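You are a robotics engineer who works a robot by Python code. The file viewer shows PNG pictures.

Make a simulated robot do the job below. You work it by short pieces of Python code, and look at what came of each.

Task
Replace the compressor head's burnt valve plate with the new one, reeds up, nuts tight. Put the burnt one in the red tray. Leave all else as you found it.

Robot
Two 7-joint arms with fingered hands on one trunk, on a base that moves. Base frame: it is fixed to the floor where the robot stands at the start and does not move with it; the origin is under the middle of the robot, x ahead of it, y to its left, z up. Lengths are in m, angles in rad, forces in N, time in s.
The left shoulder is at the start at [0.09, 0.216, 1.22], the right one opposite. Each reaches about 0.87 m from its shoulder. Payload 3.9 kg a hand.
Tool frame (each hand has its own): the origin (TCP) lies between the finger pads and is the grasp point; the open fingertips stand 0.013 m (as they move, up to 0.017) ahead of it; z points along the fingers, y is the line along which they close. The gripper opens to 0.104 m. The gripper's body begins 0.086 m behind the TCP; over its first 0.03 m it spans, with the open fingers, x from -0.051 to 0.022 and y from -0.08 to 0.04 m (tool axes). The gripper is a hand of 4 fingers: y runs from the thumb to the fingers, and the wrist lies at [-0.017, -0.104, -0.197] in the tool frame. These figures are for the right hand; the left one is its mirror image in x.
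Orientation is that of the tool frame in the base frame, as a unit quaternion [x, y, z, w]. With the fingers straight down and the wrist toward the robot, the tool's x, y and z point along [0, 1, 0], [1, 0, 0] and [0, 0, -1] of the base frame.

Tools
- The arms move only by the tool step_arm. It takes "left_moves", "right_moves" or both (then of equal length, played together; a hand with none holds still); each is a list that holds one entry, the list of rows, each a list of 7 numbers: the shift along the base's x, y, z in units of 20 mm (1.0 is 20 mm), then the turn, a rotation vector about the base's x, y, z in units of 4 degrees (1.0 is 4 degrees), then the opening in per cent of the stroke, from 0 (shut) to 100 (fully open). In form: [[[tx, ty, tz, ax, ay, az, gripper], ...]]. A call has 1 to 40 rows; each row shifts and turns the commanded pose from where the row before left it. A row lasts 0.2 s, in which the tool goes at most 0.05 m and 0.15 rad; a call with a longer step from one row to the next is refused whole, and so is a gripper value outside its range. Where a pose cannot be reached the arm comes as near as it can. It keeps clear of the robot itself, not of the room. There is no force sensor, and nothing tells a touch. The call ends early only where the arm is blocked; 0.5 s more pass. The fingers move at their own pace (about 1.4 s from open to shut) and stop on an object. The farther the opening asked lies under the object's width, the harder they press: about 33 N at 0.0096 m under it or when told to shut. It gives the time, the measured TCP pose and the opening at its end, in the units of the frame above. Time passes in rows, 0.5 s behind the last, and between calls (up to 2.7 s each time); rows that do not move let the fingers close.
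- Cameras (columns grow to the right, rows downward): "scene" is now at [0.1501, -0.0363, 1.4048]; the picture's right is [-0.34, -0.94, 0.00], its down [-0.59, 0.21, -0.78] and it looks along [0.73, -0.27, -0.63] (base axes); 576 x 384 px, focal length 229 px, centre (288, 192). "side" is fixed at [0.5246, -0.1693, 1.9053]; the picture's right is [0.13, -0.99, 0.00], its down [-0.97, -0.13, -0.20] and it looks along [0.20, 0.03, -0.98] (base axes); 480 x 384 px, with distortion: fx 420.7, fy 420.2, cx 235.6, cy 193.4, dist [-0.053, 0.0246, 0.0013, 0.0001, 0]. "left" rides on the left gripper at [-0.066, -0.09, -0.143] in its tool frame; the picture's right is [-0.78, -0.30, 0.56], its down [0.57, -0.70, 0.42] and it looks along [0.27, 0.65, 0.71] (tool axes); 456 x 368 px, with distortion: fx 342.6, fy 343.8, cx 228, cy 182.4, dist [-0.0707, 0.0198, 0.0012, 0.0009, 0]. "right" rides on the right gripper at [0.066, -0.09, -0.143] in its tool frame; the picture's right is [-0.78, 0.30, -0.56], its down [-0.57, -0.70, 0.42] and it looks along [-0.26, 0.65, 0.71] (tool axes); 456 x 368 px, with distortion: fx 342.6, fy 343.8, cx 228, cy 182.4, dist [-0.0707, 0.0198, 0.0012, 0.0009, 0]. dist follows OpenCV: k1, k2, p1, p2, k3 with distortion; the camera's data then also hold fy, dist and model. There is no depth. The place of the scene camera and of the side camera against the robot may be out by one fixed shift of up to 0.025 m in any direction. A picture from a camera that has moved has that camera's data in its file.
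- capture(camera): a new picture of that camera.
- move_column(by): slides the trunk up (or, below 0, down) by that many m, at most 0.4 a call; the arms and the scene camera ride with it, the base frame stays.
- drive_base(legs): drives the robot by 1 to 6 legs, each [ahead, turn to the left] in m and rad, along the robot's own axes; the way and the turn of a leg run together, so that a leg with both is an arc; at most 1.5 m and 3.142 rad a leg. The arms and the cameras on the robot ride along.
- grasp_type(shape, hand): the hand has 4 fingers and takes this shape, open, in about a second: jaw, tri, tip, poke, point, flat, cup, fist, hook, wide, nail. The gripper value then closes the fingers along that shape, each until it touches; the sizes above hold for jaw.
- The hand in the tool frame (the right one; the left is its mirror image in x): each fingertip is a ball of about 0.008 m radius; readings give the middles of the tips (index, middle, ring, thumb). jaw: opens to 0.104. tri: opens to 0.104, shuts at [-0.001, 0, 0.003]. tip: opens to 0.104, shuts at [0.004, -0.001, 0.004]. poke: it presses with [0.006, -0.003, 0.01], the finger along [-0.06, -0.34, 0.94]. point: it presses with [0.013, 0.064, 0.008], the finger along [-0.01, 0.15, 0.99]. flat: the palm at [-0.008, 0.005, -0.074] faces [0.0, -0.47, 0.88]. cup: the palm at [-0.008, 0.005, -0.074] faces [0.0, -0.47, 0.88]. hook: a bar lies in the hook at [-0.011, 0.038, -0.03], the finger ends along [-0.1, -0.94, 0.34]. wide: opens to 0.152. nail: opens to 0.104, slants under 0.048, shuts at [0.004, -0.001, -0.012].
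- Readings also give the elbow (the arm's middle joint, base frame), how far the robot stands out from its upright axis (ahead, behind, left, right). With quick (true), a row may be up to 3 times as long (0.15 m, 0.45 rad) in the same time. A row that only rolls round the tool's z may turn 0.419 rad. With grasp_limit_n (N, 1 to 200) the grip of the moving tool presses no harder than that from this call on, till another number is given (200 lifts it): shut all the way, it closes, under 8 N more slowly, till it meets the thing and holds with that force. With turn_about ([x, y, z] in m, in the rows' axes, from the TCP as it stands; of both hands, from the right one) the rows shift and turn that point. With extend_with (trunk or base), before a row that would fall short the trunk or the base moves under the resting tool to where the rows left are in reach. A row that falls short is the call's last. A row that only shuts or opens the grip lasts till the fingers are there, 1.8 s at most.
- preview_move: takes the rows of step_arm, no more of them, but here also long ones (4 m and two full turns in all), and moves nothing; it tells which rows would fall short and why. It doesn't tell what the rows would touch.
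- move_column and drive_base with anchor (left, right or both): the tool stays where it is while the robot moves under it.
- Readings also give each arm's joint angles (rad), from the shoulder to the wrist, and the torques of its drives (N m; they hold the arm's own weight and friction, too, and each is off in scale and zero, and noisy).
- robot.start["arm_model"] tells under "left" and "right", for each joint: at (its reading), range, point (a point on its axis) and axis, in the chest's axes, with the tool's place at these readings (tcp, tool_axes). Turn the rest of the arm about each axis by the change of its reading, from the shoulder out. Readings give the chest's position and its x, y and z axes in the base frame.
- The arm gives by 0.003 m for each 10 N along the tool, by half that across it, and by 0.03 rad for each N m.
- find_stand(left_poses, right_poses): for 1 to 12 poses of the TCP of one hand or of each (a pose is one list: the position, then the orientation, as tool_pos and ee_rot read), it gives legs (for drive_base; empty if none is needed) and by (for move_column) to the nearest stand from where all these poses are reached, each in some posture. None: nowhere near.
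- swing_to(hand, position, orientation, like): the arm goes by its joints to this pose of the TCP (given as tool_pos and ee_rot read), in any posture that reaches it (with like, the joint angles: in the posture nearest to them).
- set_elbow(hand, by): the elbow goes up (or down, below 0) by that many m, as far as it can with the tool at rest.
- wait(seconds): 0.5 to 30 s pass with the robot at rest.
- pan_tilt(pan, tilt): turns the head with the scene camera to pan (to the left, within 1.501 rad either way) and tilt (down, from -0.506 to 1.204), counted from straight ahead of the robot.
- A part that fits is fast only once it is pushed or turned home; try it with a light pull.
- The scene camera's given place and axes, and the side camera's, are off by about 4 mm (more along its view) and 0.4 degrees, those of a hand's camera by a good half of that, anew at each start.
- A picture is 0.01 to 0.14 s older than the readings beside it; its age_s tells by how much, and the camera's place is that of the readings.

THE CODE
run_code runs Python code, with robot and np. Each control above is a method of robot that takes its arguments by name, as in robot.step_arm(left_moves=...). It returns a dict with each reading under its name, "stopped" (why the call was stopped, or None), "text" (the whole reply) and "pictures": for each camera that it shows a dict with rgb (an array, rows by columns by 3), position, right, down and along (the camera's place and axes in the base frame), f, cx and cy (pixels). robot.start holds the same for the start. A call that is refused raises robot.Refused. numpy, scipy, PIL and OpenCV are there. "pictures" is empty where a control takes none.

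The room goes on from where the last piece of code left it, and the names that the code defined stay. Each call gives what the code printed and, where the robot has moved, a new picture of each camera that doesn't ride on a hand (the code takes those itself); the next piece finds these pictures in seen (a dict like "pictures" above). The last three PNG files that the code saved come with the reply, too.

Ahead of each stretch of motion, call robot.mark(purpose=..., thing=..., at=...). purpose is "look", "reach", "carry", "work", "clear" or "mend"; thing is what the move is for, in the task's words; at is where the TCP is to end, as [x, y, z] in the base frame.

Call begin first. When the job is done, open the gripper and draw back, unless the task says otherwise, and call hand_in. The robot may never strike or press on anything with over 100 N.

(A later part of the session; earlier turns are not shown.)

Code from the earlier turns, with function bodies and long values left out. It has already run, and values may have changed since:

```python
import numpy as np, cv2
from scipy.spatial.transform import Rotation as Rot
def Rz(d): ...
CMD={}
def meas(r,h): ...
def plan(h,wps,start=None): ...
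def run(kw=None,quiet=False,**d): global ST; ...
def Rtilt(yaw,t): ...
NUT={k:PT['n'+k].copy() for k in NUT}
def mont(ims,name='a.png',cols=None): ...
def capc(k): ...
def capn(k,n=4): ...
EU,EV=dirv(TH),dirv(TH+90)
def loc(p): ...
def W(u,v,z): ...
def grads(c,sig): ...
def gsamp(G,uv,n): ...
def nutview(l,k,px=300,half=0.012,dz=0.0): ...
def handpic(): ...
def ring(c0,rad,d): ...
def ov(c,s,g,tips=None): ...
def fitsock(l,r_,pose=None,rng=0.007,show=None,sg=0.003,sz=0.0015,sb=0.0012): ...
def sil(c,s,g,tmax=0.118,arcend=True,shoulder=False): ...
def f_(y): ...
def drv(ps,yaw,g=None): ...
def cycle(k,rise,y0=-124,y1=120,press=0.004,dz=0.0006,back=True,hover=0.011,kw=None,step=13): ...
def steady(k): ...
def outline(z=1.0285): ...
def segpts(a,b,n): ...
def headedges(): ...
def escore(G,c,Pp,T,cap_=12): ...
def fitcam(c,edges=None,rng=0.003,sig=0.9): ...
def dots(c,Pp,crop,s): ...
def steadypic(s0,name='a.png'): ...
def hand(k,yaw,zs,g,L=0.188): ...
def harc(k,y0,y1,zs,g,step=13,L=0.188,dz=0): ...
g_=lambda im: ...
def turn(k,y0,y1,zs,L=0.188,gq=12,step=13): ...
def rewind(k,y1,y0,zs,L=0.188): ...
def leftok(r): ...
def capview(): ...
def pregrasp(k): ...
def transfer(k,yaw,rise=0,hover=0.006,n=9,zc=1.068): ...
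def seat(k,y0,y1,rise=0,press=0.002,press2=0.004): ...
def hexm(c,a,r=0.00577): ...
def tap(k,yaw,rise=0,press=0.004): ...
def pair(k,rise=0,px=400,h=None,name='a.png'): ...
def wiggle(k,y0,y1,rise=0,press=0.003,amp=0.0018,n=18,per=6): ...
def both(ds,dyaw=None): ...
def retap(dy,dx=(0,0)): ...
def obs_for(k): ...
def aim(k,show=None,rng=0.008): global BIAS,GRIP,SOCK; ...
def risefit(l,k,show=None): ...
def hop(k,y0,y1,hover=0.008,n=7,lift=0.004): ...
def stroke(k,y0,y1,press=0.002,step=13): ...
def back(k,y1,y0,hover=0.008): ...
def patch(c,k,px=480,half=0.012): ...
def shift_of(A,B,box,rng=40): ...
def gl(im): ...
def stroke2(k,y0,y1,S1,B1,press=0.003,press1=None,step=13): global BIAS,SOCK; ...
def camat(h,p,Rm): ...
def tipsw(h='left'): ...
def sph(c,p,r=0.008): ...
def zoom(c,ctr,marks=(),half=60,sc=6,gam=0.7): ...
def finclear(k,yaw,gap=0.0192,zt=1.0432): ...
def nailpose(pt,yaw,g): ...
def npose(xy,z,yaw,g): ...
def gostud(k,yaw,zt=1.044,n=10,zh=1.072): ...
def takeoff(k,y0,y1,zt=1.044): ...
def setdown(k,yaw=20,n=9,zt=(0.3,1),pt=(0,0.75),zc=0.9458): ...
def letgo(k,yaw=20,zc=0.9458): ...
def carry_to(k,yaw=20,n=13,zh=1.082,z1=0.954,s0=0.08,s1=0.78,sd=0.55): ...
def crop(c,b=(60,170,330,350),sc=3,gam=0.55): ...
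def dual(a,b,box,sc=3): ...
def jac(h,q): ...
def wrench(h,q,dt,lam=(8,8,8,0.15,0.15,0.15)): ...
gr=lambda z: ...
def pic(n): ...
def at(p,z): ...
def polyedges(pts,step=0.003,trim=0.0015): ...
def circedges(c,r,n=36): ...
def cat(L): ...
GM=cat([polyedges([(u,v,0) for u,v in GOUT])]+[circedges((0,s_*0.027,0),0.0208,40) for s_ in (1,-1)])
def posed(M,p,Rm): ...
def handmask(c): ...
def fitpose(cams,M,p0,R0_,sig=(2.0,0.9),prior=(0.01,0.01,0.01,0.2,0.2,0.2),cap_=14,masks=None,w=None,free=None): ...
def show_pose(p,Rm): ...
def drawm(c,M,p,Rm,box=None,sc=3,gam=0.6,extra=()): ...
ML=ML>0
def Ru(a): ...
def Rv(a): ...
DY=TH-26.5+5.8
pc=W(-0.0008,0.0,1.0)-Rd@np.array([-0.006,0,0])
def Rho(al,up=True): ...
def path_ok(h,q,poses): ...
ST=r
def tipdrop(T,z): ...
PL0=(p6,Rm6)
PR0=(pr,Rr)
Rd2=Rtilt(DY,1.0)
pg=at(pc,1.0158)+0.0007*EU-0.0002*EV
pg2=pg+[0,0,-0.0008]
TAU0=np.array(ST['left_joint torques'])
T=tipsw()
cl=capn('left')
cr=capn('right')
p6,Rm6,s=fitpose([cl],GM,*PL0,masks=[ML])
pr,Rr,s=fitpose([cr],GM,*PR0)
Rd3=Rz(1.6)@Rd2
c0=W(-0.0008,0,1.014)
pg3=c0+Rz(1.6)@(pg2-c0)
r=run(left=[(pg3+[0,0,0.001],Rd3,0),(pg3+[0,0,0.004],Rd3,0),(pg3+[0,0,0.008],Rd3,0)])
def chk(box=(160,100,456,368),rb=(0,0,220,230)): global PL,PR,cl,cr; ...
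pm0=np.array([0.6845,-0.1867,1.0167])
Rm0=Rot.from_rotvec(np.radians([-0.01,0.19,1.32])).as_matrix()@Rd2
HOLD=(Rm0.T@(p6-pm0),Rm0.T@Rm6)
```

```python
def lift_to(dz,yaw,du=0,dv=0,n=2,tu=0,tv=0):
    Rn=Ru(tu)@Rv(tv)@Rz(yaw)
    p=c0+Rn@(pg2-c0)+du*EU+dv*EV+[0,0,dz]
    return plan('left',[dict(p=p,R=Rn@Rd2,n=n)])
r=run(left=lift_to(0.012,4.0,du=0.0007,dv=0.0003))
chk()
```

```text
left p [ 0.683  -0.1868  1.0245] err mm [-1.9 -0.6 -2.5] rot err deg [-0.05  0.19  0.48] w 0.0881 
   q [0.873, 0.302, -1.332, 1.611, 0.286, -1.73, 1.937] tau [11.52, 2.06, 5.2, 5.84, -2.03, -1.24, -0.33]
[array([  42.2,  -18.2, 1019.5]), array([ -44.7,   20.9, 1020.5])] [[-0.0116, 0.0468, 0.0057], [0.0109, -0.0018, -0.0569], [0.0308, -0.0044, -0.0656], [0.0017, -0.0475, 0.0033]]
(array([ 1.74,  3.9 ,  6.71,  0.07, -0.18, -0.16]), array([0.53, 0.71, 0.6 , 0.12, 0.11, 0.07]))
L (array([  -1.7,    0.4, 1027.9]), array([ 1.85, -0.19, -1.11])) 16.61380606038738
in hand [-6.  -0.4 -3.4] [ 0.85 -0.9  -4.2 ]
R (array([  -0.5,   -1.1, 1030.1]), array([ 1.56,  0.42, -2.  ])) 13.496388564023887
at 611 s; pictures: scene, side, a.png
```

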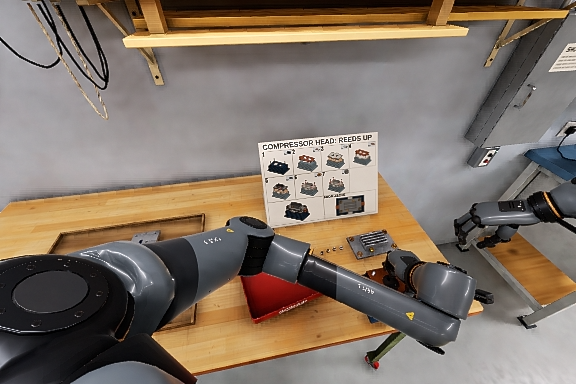

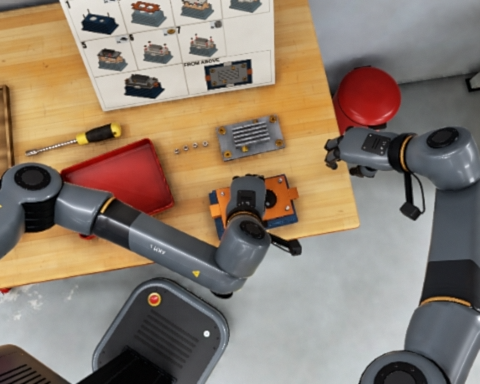

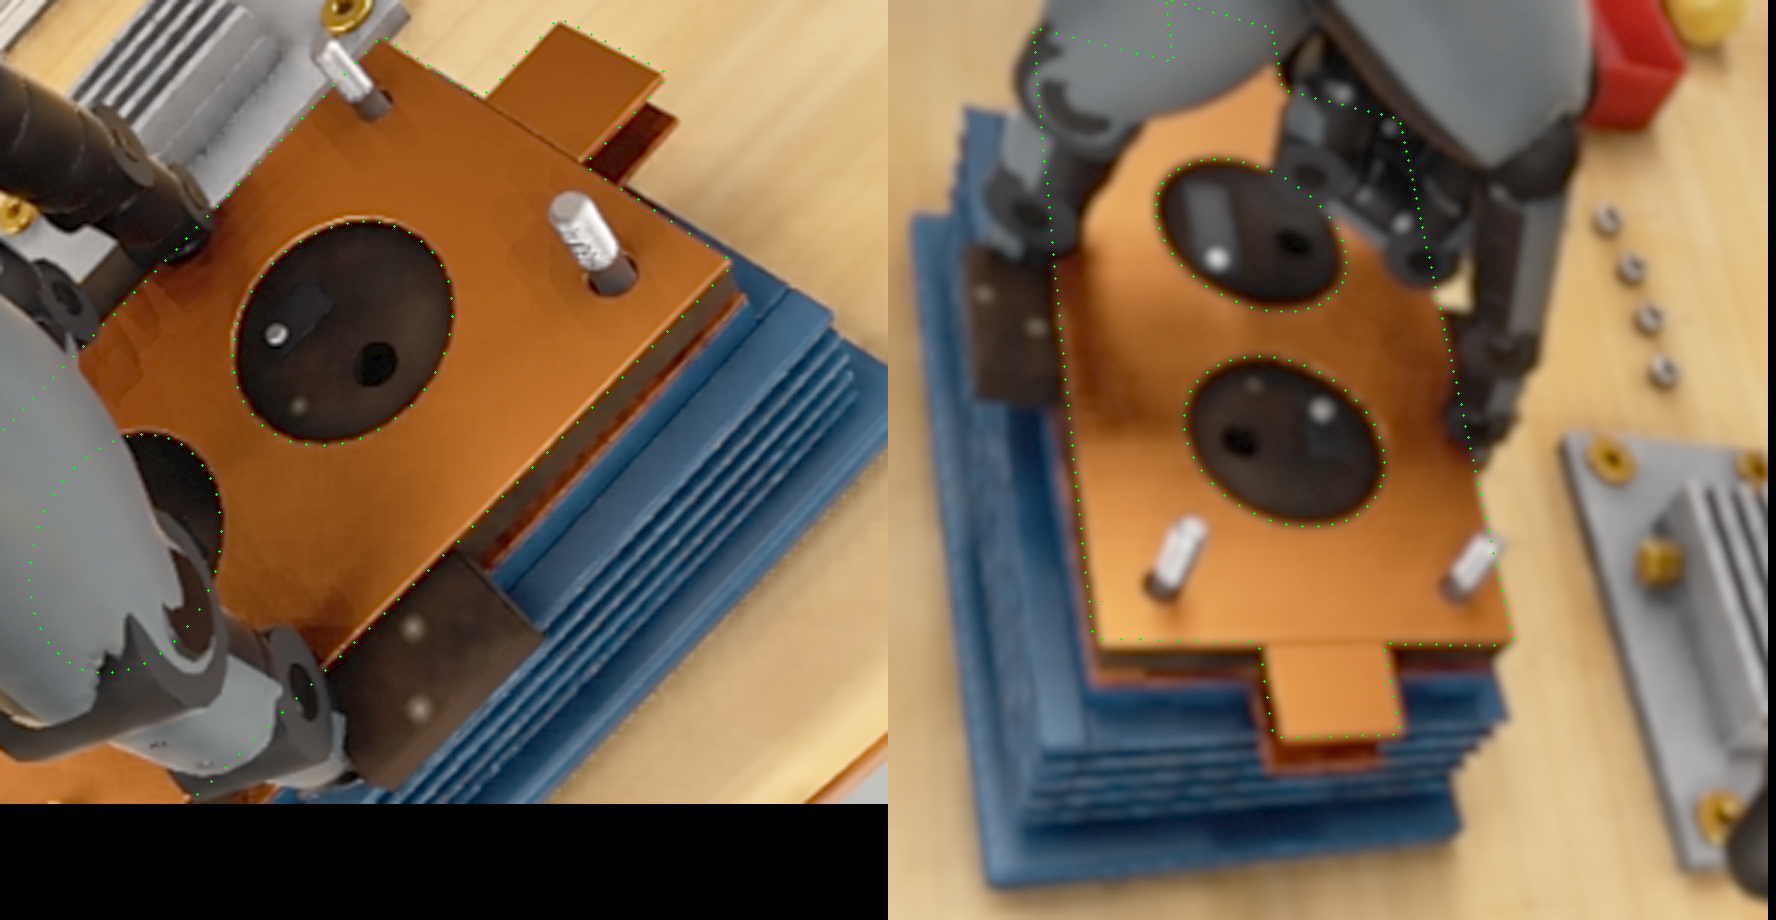

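```python
r=run(left=lift_to(0.022,5.6,du=0.0012,dv=-0.0002,n=3))
chk()
```

```text
left p [ 0.6831 -0.189   1.0343] err mm [-2.2 -2.5 -2.7] rot err deg [ 0.03 -0.05  0.26] w 0.0878 
   q [0.892, 0.297, -1.325, 1.618, 0.309, -1.763, 1.955] tau [11.47, 2.37, 5.37, 5.73, -2.06, -1.0, -0.14]
[array([  42.1,  -19.3, 1029.5]), array([ -44.3,   19.9, 1031. ])] [[-0.0116, 0.0468, 0.0057], [0.0109, -0.0018, -0.0569], [0.0308, -0.0044, -0.0656], [0.0042, -0.0467, 0.0024]]
(array([ 2.15,  2.63,  5.73, -0.03, -0.11, -0.07]), array([0.53, 0.71, 0.59, 0.12, 0.11, 0.07]))
L (array([  -0.3,    0.1, 1036.1]), array([ 2.66, -1.79,  0.11])) 16.692931344275266
in hand [-3.7  1.  -1.7] [ 1.61 -2.3  -4.35]
R (array([   0.1,    2. , 1038. ]), array([ 2.58, -0.42, -0.95])) 14.261727048086687
at 612 s; pictures: scene, side, a.png
```

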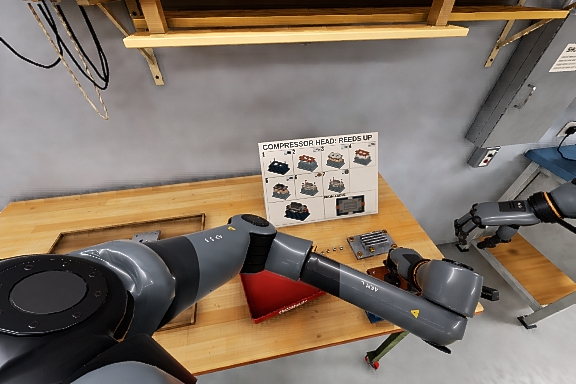

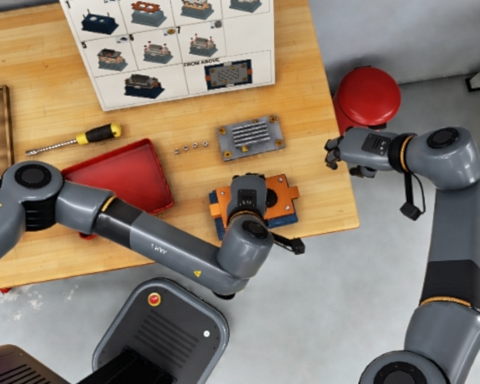

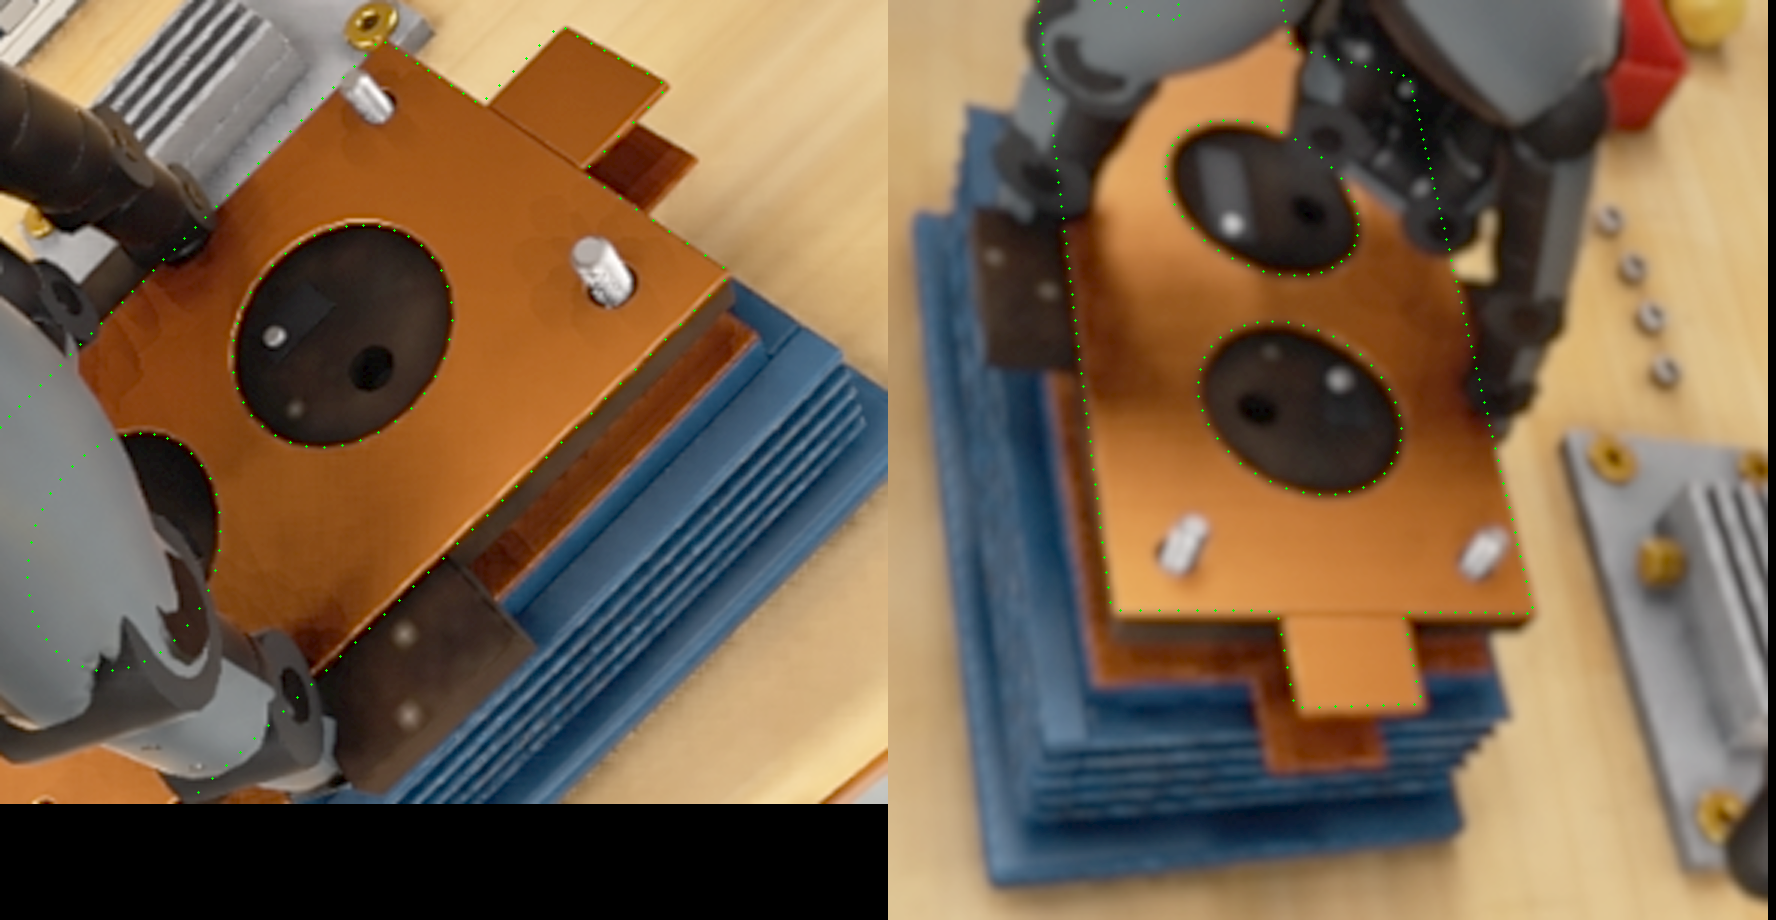

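```python
r=run(left=lift_to(0.033,5.6,du=0.0016,dv=-0.0002,n=3,tu=-0.7))
chk()
```

```text
left p [ 0.6833 -0.1884  1.0417] err mm [-2.4 -2.  -6.2] rot err deg [ 0.76  0.44 -0.23] w 0.0892 
   q [0.895, 0.307, -1.311, 1.644, 0.312, -1.777, 1.941] tau [12.15, 2.68, 6.15, 5.9, -2.25, -1.29, 0.0]
[array([  42.3,  -19.1, 1036.6]), array([ -44.3,   18.7, 1037.9])] [[-0.0116, 0.0468, 0.0057], [0.0109, -0.0018, -0.0569], [0.0308, -0.0044, -0.0656], [0.002, -0.0466, 0.0031]]
(array([ 2.52,  3.61,  7.88, -0.06, -0.02,  0.07]), array([0.53, 0.71, 0.58, 0.12, 0.11, 0.07]))
L (array([  -1.8,   -0.5, 1045.5]), array([ 8.15, -2.25,  0.16])) 16.58925481146956
in hand [-5.2 -0.4 -3.8] [ 6.92 -3.13 -3.77]
R (array([   0.1,   -0.6, 1044. ]), array([ 9.38, -4.37, -1.08])) 14.362058263048242
at 613 s; pictures: scene, side, a.png
```

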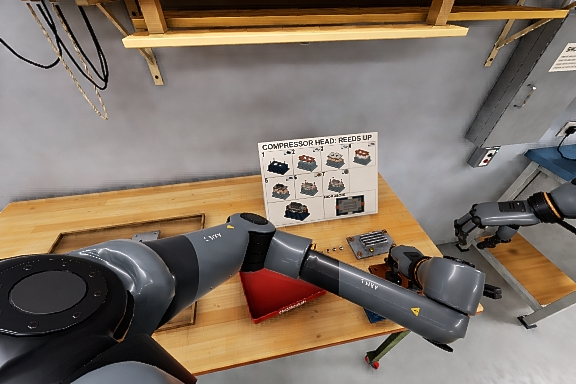

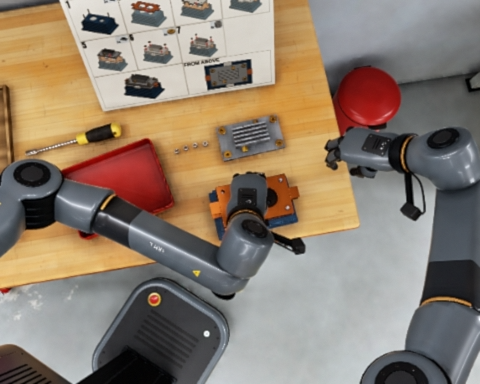

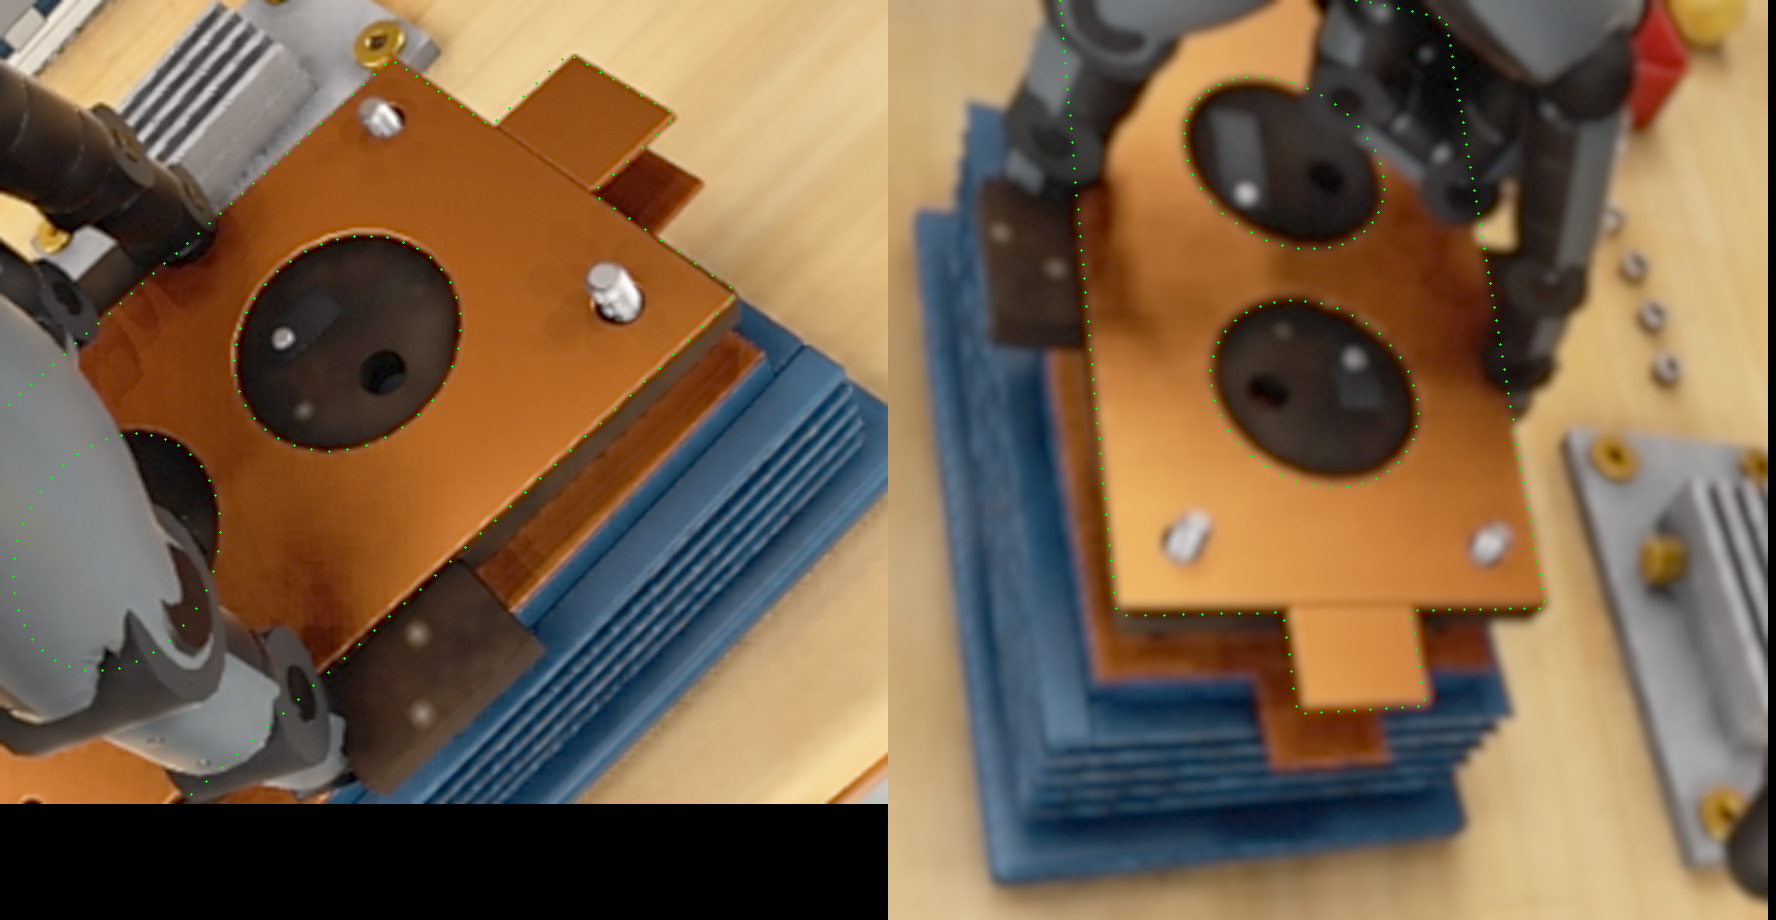

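```python
cl=capn('left',8);cr=capn('right',8);r=robot.capture(camera='scene');cs=capn('scene',4)
pm,Rm=meas(ST,'left')
p6,Rm6,s=fitpose([cl],GM,*PL,masks=[ML]);print('L',show_pose(p6,Rm6),s)
pr,Rr,s=fitpose([cr],GM,*PR);print('R',show_pose(pr,Rr),s)
pb,Rb,s=fitpose([cl,cr],GM,*PR,masks=[ML,None]);print('B',show_pose(pb,Rb),s)
print({k:v for k,v in r.items() if k in('left_tool_pos','left_joint torques','left_width')})
ims=[]
for c,hf in ((cl,24),(cr,20)):
    for k in ('FR','BR'):
        ims.append(zoom(c,at(NUT[k],1.037),half=hf,sc=480//(2*hf),gam=0.6))
mont(ims,'a.png',cols=4)
for k in ('FR','BR','FL','BL'):
    for (p_,R_) in ((p6,Rm6),(pr,Rr),(pb,Rb)):
        l=loc(NUT[k]);h=p_+R_@np.array([l[0],l[1],0]);hb=p_+R_@np.array([l[0],l[1],-0.009]);print(k,np.round((loc(h)-[l[0],l[1],0])*1e3,1),np.round((loc(hb)-[l[0],l[1],0])*1e3,1),end=' | ')
    print()
```

```text
L (array([  -0.2,   -1. , 1044. ]), array([ 7.56, -2.67, -0.72])) 16.69639742037518
R (array([  -0.1,   -0.9, 1044.3]), array([ 8.94, -4.22, -1.17])) 14.499997110372174
B (array([  -0.2,   -1. , 1044.5]), array([ 8.46, -3.36, -0.88])) 30.86215970016508
{}
FR [  -0.8   -0.  1034.5] [  -0.4    1.2 1025.6] | FR [  -0.9    0.7 1032.5] [  -0.3    2.1 1023.6] | FR [  -0.8    0.2 1033.6] [  -0.3    1.5 1024.7] | 
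BR [  -0.9   -0.9 1037.2] [  -0.4    0.2 1028.3] | BR [  -1.1   -0.9 1036.8] [  -0.4    0.5 1027.9] | BR [  -0.9   -0.9 1037. ] [  -0.4    0.4 1028.1] | 
FL [   0.4   -1.1 1050.8] [   0.8    0.1 1041.9] | FL [   0.9   -0.9 1051.8] [   1.5    0.5 1043. ] | FL [   0.5   -1.1 1051.9] [   1.1    0.2 1043. ] | 
BL [   0.3   -2.  1053.5] [   0.7   -0.8 1044.6] | BL [   0.7   -2.4 1056.1] [   1.4   -1.  1047.2] | BL [   0.4   -2.3 1055.3] [   1.    -1.  1046.4] |
at 613 s; pictures: a.png
```

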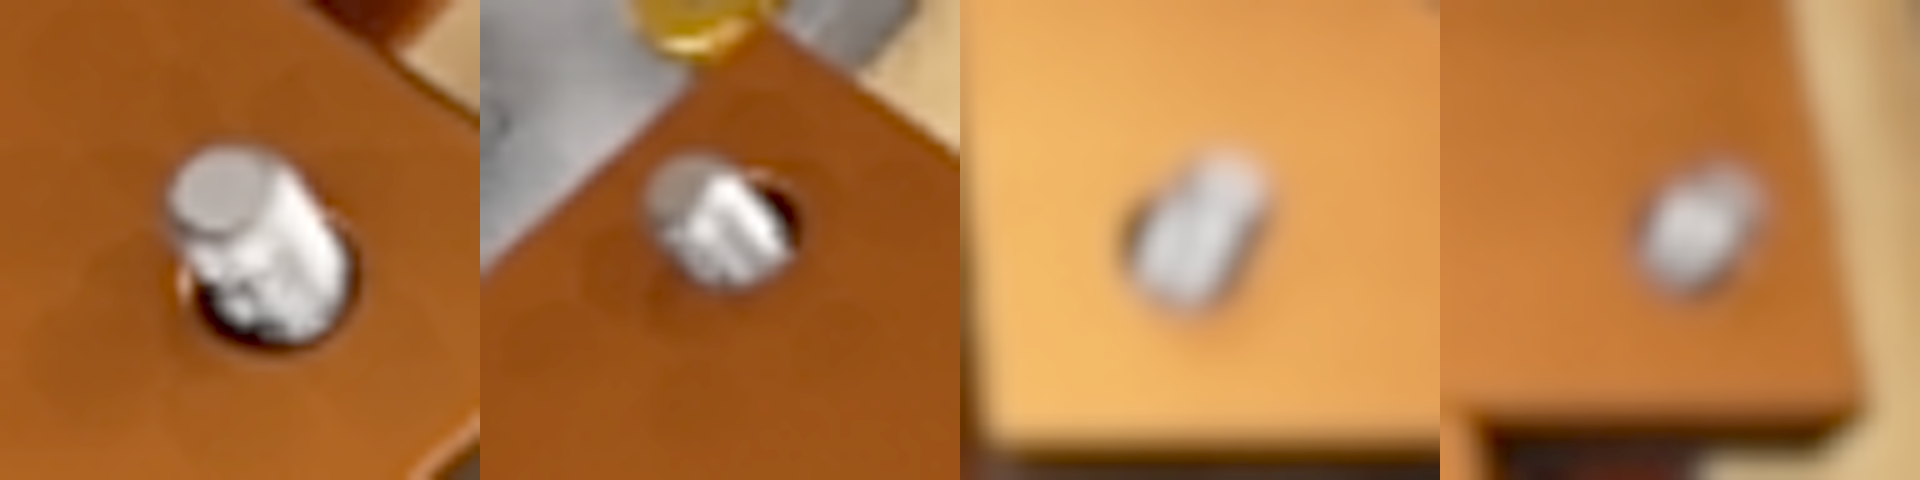

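```python
AX=np.cos(np.radians(25))*EU-np.sin(np.radians(25))*EV
def adj(d=(0,0,0),yaw=0,tilt=0,n=2,tv=0,tu=0,g=0):
    p,Rm,_=CMD['left'];c=p+Rm@np.array([-0.0055,0,0.004])
    Rn=Ru(tu)@Rv(tv)@Rot.from_rotvec(AX*np.radians(tilt)).as_matrix()@Rz(yaw)
    return plan('left',[dict(p=c+Rn@(p-c)+d[0]*EU+d[1]*EV+[0,0,d[2]],R=Rn@Rm,n=n,g=g)])
def rehold():
    global HOLD
    pm,Rm=meas(ST,'left');HOLD=(Rm.T@(PL[0]-pm),Rm.T@PL[1])
PL=(pb,Rb);rehold()
r=run(left=adj((0,-0.0007,0.0005),yaw=1.2,tilt=-5,n=3))
def chk(box=(160,100,456,368),rb=(0,0,220,230)):
    global PL,PR,cl,cr
    r=ST;T=tipsw()
    print([np.round(loc(t)*1e3,1) for t in T[[0,3]]],r['left_fingertips'])
    print(wrench('left',r['left_joint angles'],np.array(r['left_joint torques'])-TAU0))
    cl=capn('left');cr=capn('right')
    pm,Rm=meas(ST,'left')
    c1=fitpose([cl,cr],GM,pm+Rm@HOLD[0],Rm@HOLD[1],masks=[ML,None],sig=(3,1.8,0.9));c2=fitpose([cl,cr],GM,*PL,masks=[ML,None],sig=(3,1.8,0.9))
    p6,Rm6,s=max(c1,c2,key=lambda c:c[2]);print('B',show_pose(p6,Rm6),c1[2],c2[2])
    PL=(p6,Rm6);print('in hand',np.round(Rm.T@(p6-pm)*1e3,1),np.round(np.degrees(Rot.from_matrix((Rm@HOLD[1]).T@Rm6).as_rotvec()),2));rehold()
    for k in ('FR','BR','FL','BL'):
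        l=loc(NUT[k]);h=p6+Rm6@np.array([l[0],l[1],0]);hb=p6+Rm6@np.array([l[0],l[1],-0.009]);print(k,np.round((loc(h)-[l[0],l[1],0])*1e3,1),np.round((loc(hb)-[l[0],l[1],0])*1e3,1))
    mont([drawm(cl,GM,p6,Rm6,box=box,sc=3),drawm(cr,GM,p6,Rm6,box=rb,sc=4)],'a.png')
chk()
```

```text
left p [ 0.6829 -0.189   1.0427] err mm [-3.  -2.3 -5.2] rot err deg [ 0.51  0.54 -0.94] w 0.0892 
   q [0.853, 0.347, -1.29, 1.7, 0.278, -1.723, 1.983] tau [11.45, 3.76, 6.33, 5.52, -2.55, -1.7, 0.27]
[array([  41.7,  -19.6, 1037.8]), array([ -44.5,   18.9, 1039.3])] [[-0.0116, 0.0468, 0.0057], [0.0109, -0.0018, -0.0569], [0.0308, -0.0044, -0.0656], [0.0035, -0.0464, 0.0033]]
(array([ 3.77,  5.38,  7.89, -0.29, -0.11,  0.3 ]), array([0.54, 0.73, 0.59, 0.12, 0.11, 0.07]))
B (array([   0.1,   -0.1, 1045.8]), array([ 8.44, -1.19, -0.94])) 30.583067456242517 30.57728526040668
in hand [-4.1  1.6 -2.8] [ 4.66 -0.22 -0.59]
FR [  -0.8    1.1 1036.2] [  -0.6    2.4 1027.3]
BR [  -0.8    0.  1037.3] [  -0.6    1.4 1028.4]
FL [   1.    -0.3 1054.4] [   1.2    1.1 1045.5]
BL [   1.    -1.3 1055.5] [   1.2   -0.  1046.6]
at 614 s; pictures: scene, side, a.png
```

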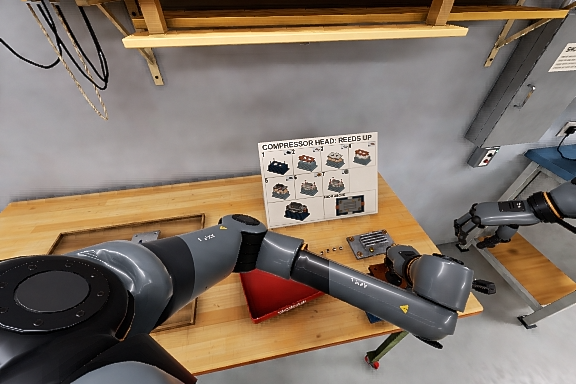

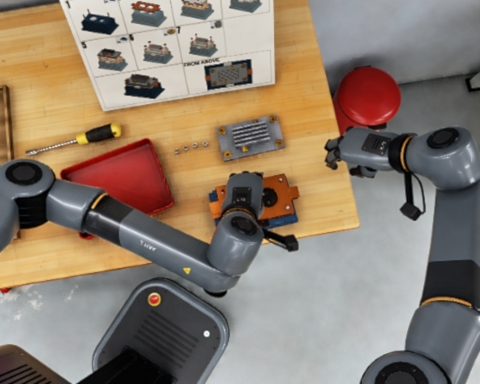

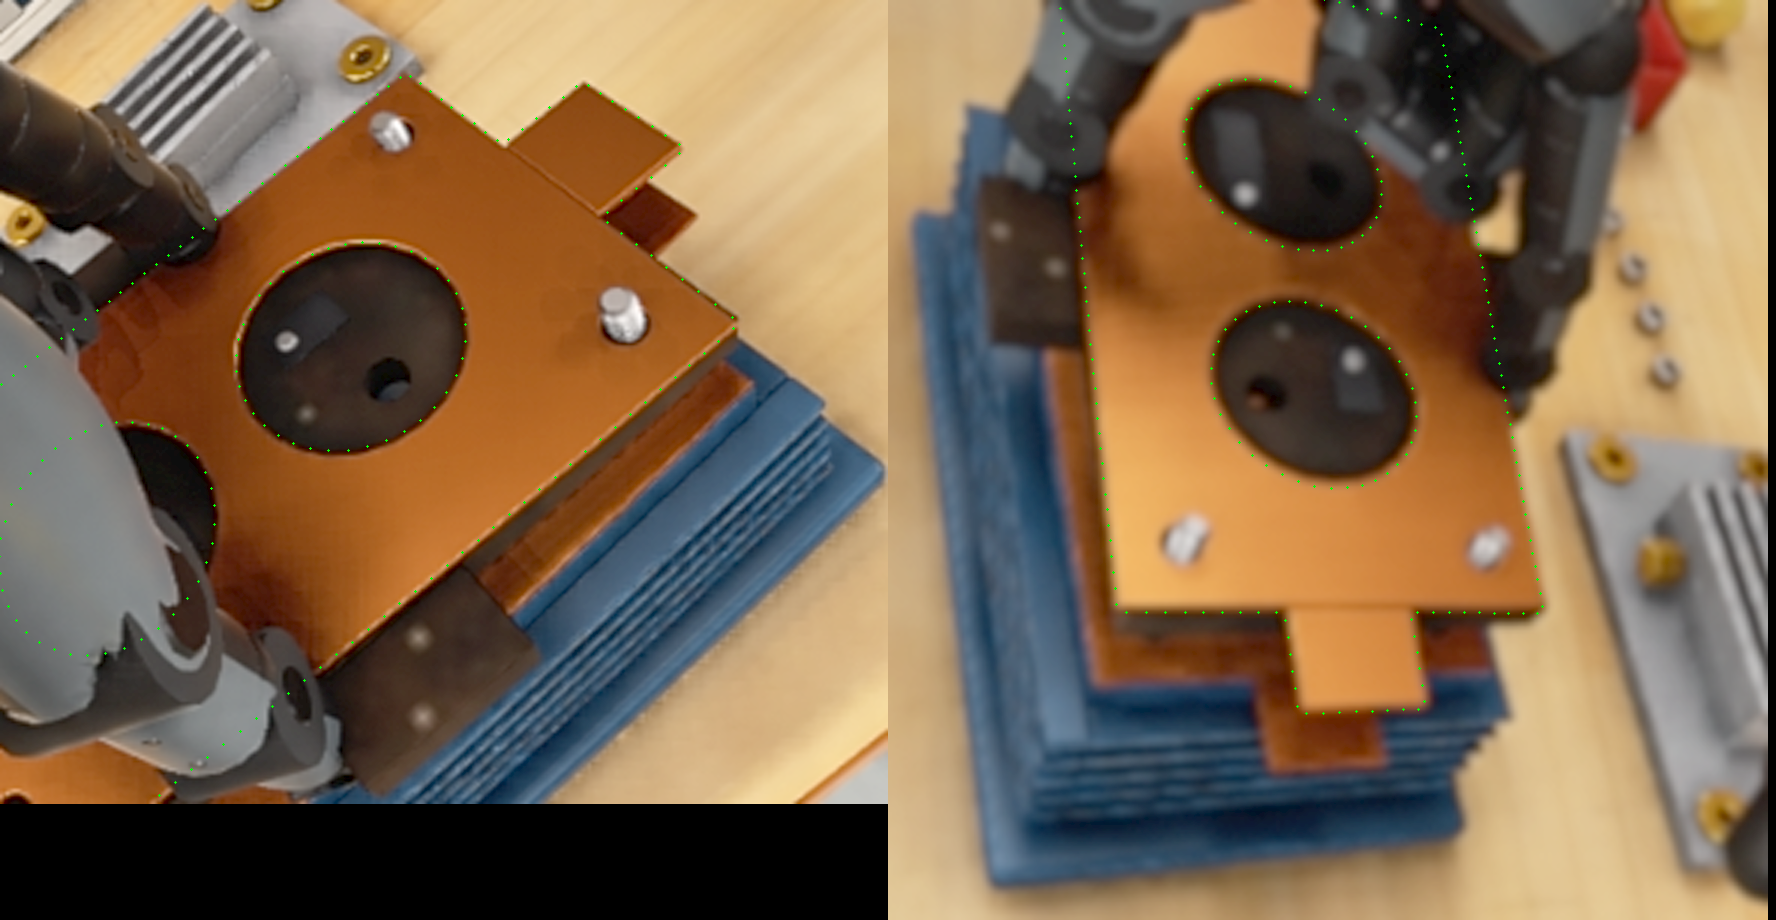

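```python
robot.mark(purpose='mend',thing='burnt valve plate',at=[0.684,-0.188,1.042])
r=run(left=adj((-0.001,-0.0015,-0.005),yaw=-0.7,n=2))
chk()
```

```text
left p [ 0.6833 -0.1899  1.0391] err mm [-2.2 -1.4 -3.8] rot err deg [ 0.53  0.2  -0.63] w 0.0892 
   q [0.852, 0.346, -1.3, 1.689, 0.267, -1.709, 1.983] tau [11.36, 2.06, 6.42, 5.91, -2.38, -0.56, 0.32]
[array([  41.6,  -20.9, 1034.5]), array([ -45.2,   17.3, 1035.9])] [[-0.0116, 0.0468, 0.0057], [0.0109, -0.0018, -0.0569], [0.0308, -0.0044, -0.0656], [0.0023, -0.0469, 0.0029]]
(array([ 2.22,  0.73,  5.57, -0.26, -0.02,  0.21]), array([0.54, 0.73, 0.59, 0.12, 0.11, 0.07]))
B (array([  -0.8,    0.3, 1042.3]), array([ 4.05, -0.42, -0.67])) 30.65281268095132 30.569068838707462
in hand [-3.   0.4 -2.9] [-4.29  1.13  0.62]
FR [  -1.5    0.8 1037.7] [  -1.4    1.5 1028.7]
BR [  -1.5    0.1 1038.1] [  -1.4    0.8 1029.1]
FL [  -0.     0.5 1046.4] [   0.     1.2 1037.5]
BL [  -0.1   -0.2 1046.8] [   0.     0.4 1037.9]
at 615 s; pictures: scene, side, a.png
```

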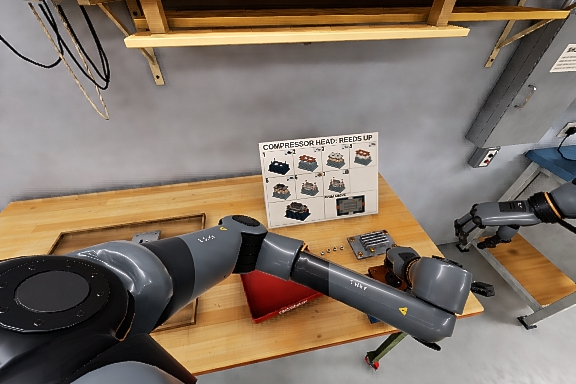

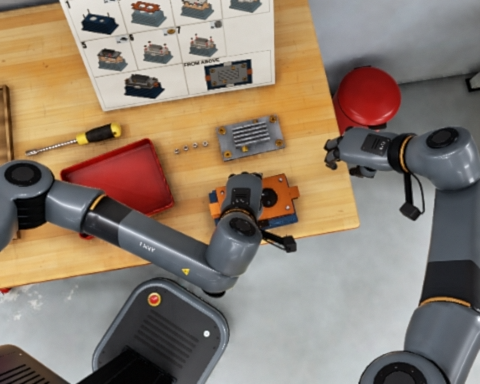

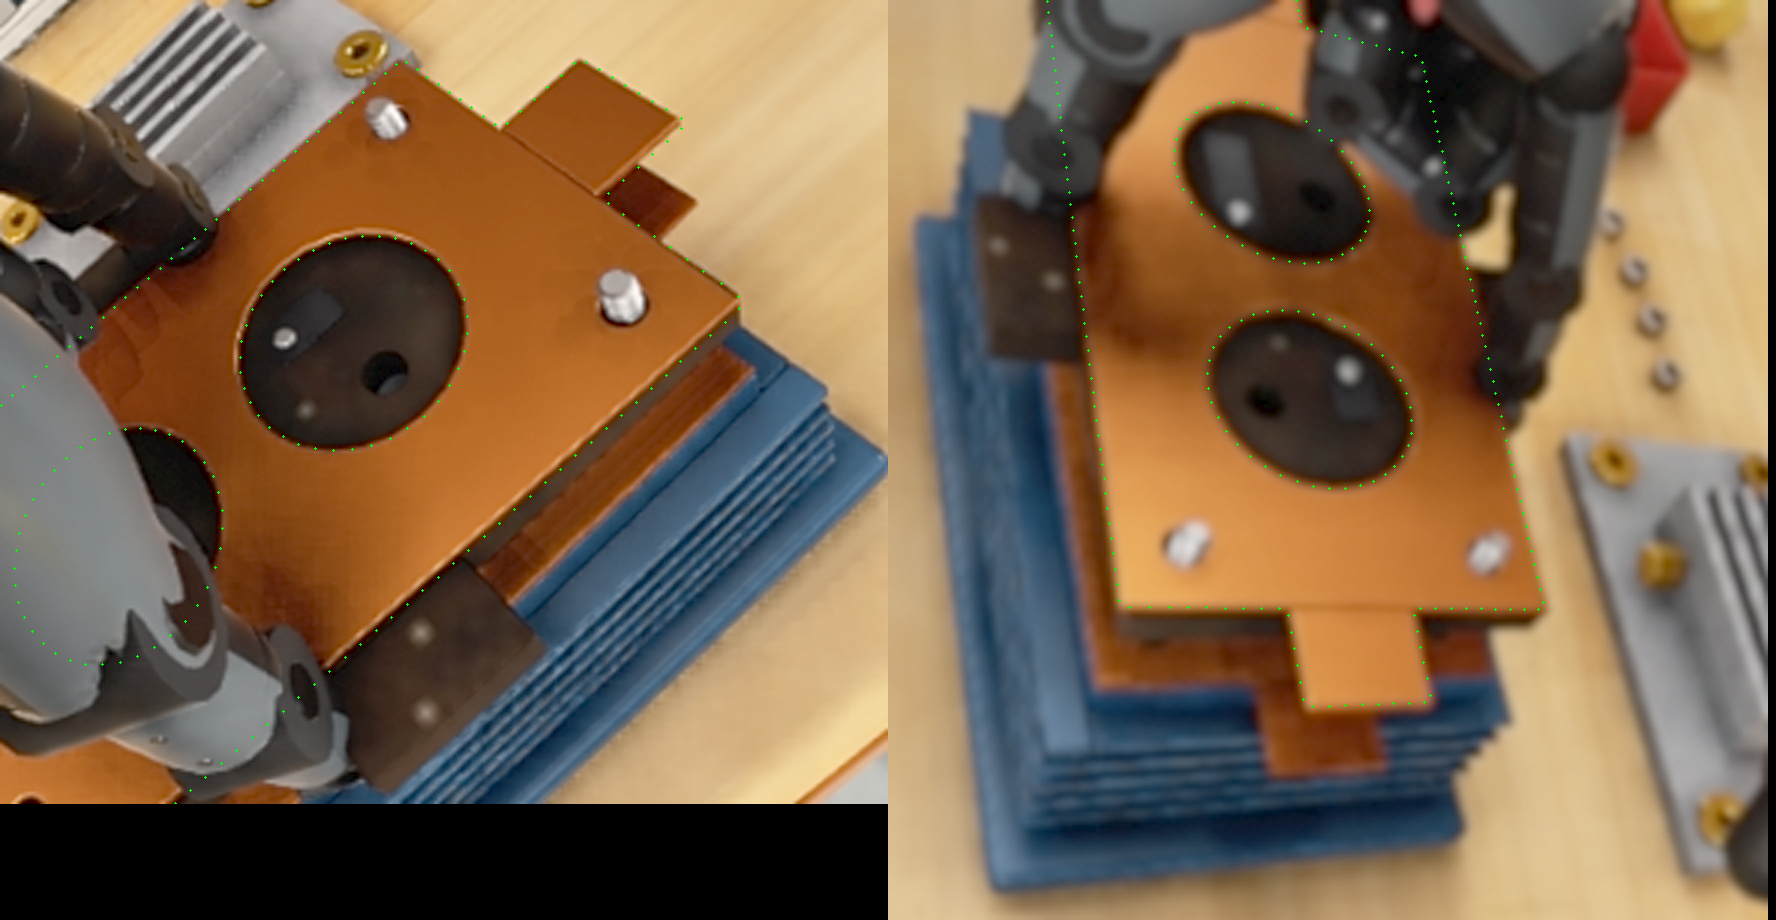

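```python
r=run(left=adj((-0.002,0.0,0.0),yaw=-0.8,n=2))
chk()
```

```text
left p [ 0.6834 -0.1897  1.0394] err mm [-0.3 -0.5 -3.5] rot err deg [ 0.3   0.09 -0.16] w 0.0892 
   q [0.85, 0.349, -1.302, 1.693, 0.265, -1.705, 1.979] tau [12.49, 0.89, 6.3, 6.62, -2.44, -0.08, 0.24]
[array([  41.6,  -21. , 1034.9]), array([ -44.8,   16.6, 1034.6])] [[-0.0116, 0.0468, 0.0057], [0.0109, -0.0018, -0.0569], [0.0308, -0.0044, -0.0656], [0.0015, -0.0465, 0.0046]]
(array([ 0.78, -0.99,  6.1 , -0.18, -0.07,  0.1 ]), array([0.54, 0.73, 0.59, 0.12, 0.11, 0.07]))
B (array([  -1. ,   -0.8, 1042.4]), array([ 4.25, -0.42, -0.92])) 30.529695820446673 30.503979019521466
in hand [-4.2  0.4 -2.6] [0.47 0.03 0.07]
FR [  -1.9   -0.1 1037.6] [  -1.9    0.6 1028.6]
BR [  -1.9   -1.1 1038. ] [  -1.9   -0.4 1029. ]
FL [   0.    -0.4 1046.8] [   0.1    0.2 1037.8]
BL [   0.    -1.4 1047.2] [   0.1   -0.8 1038.2]
at 616 s; pictures: scene, side, a.png
```

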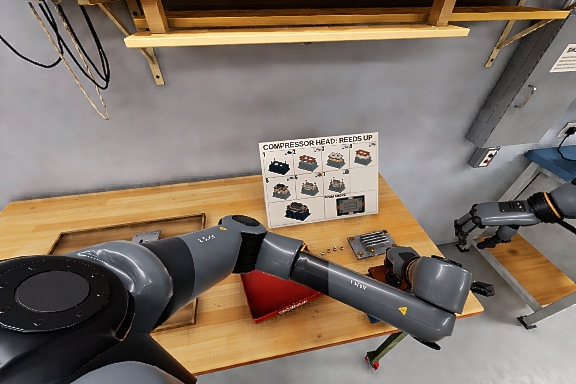

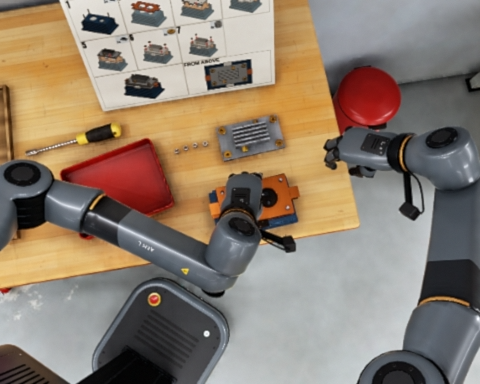

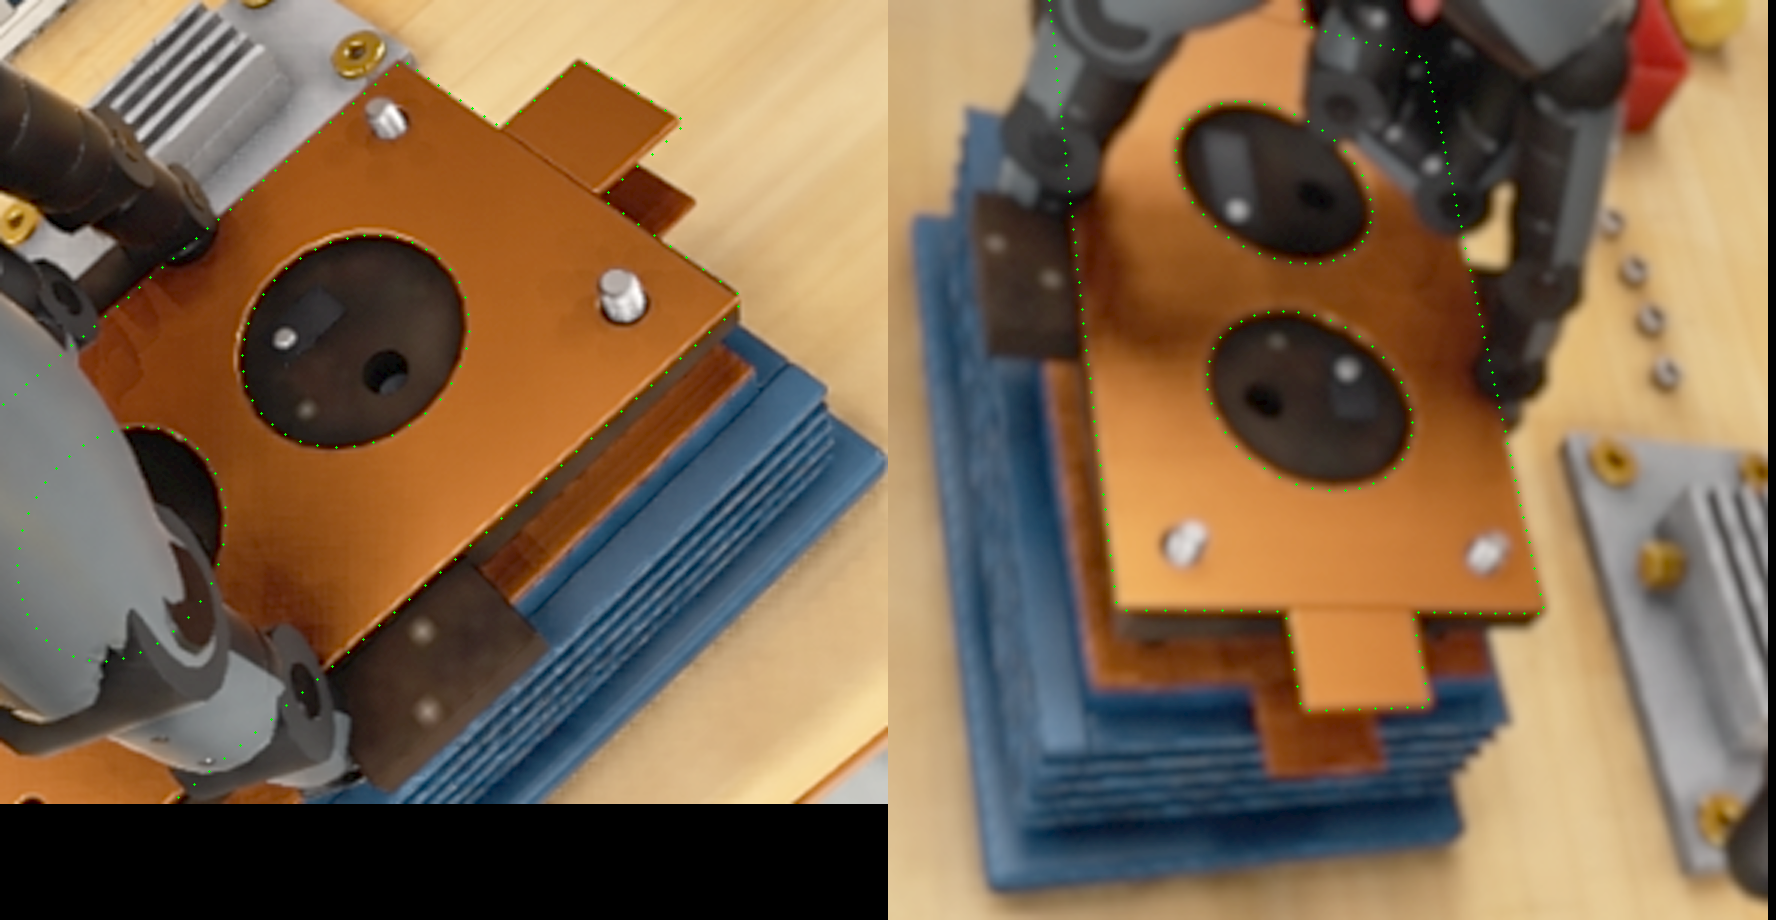

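```python
robot.mark(purpose='carry',thing='burnt valve plate',at=[0.6893,0.1217,0.955])
r=run(left=adj((-0.0003,0.0,0.003),tu=-4,n=3))
chk()
```

```text
left p [ 0.6833 -0.1884  1.0427] err mm [-0.1  0.7 -2.8] rot err deg [ 0.44  0.27 -0.19] w 0.0892 
   q [0.826, 0.377, -1.304, 1.737, 0.213, -1.672, 2.016] tau [11.76, -0.08, 6.24, 6.81, -2.41, 0.05, 0.29]
[array([  42. ,  -20. , 1039.7]), array([ -44.9,   17.8, 1038.7])] [[-0.0116, 0.0468, 0.0057], [0.0109, -0.0018, -0.0569], [0.0308, -0.0044, -0.0656], [0.0014, -0.047, 0.003]]
(array([-0.25, -1.01,  5.73, -0.21, -0.12,  0.16]), array([0.54, 0.74, 0.59, 0.12, 0.11, 0.08]))
B (array([  -0.9,    0.3, 1045.7]), array([ 1.61, -2.15, -1.17])) 30.15731560755174 29.952854167564528
in hand [-4.7  0.2 -2.2] [ 1.17 -1.82 -0.22]
FR [  -2.1    0.9 1042.8] [  -1.8    1.2 1033.8]
BR [  -2.2   -0.3 1045. ] [  -1.9   -0.1 1036. ]
FL [   0.3    0.8 1046.3] [   0.7    1.1 1037.3]
BL [   0.3   -0.4 1048.5] [   0.6   -0.2 1039.5]
at 617 s; pictures: scene, side, a.png
```

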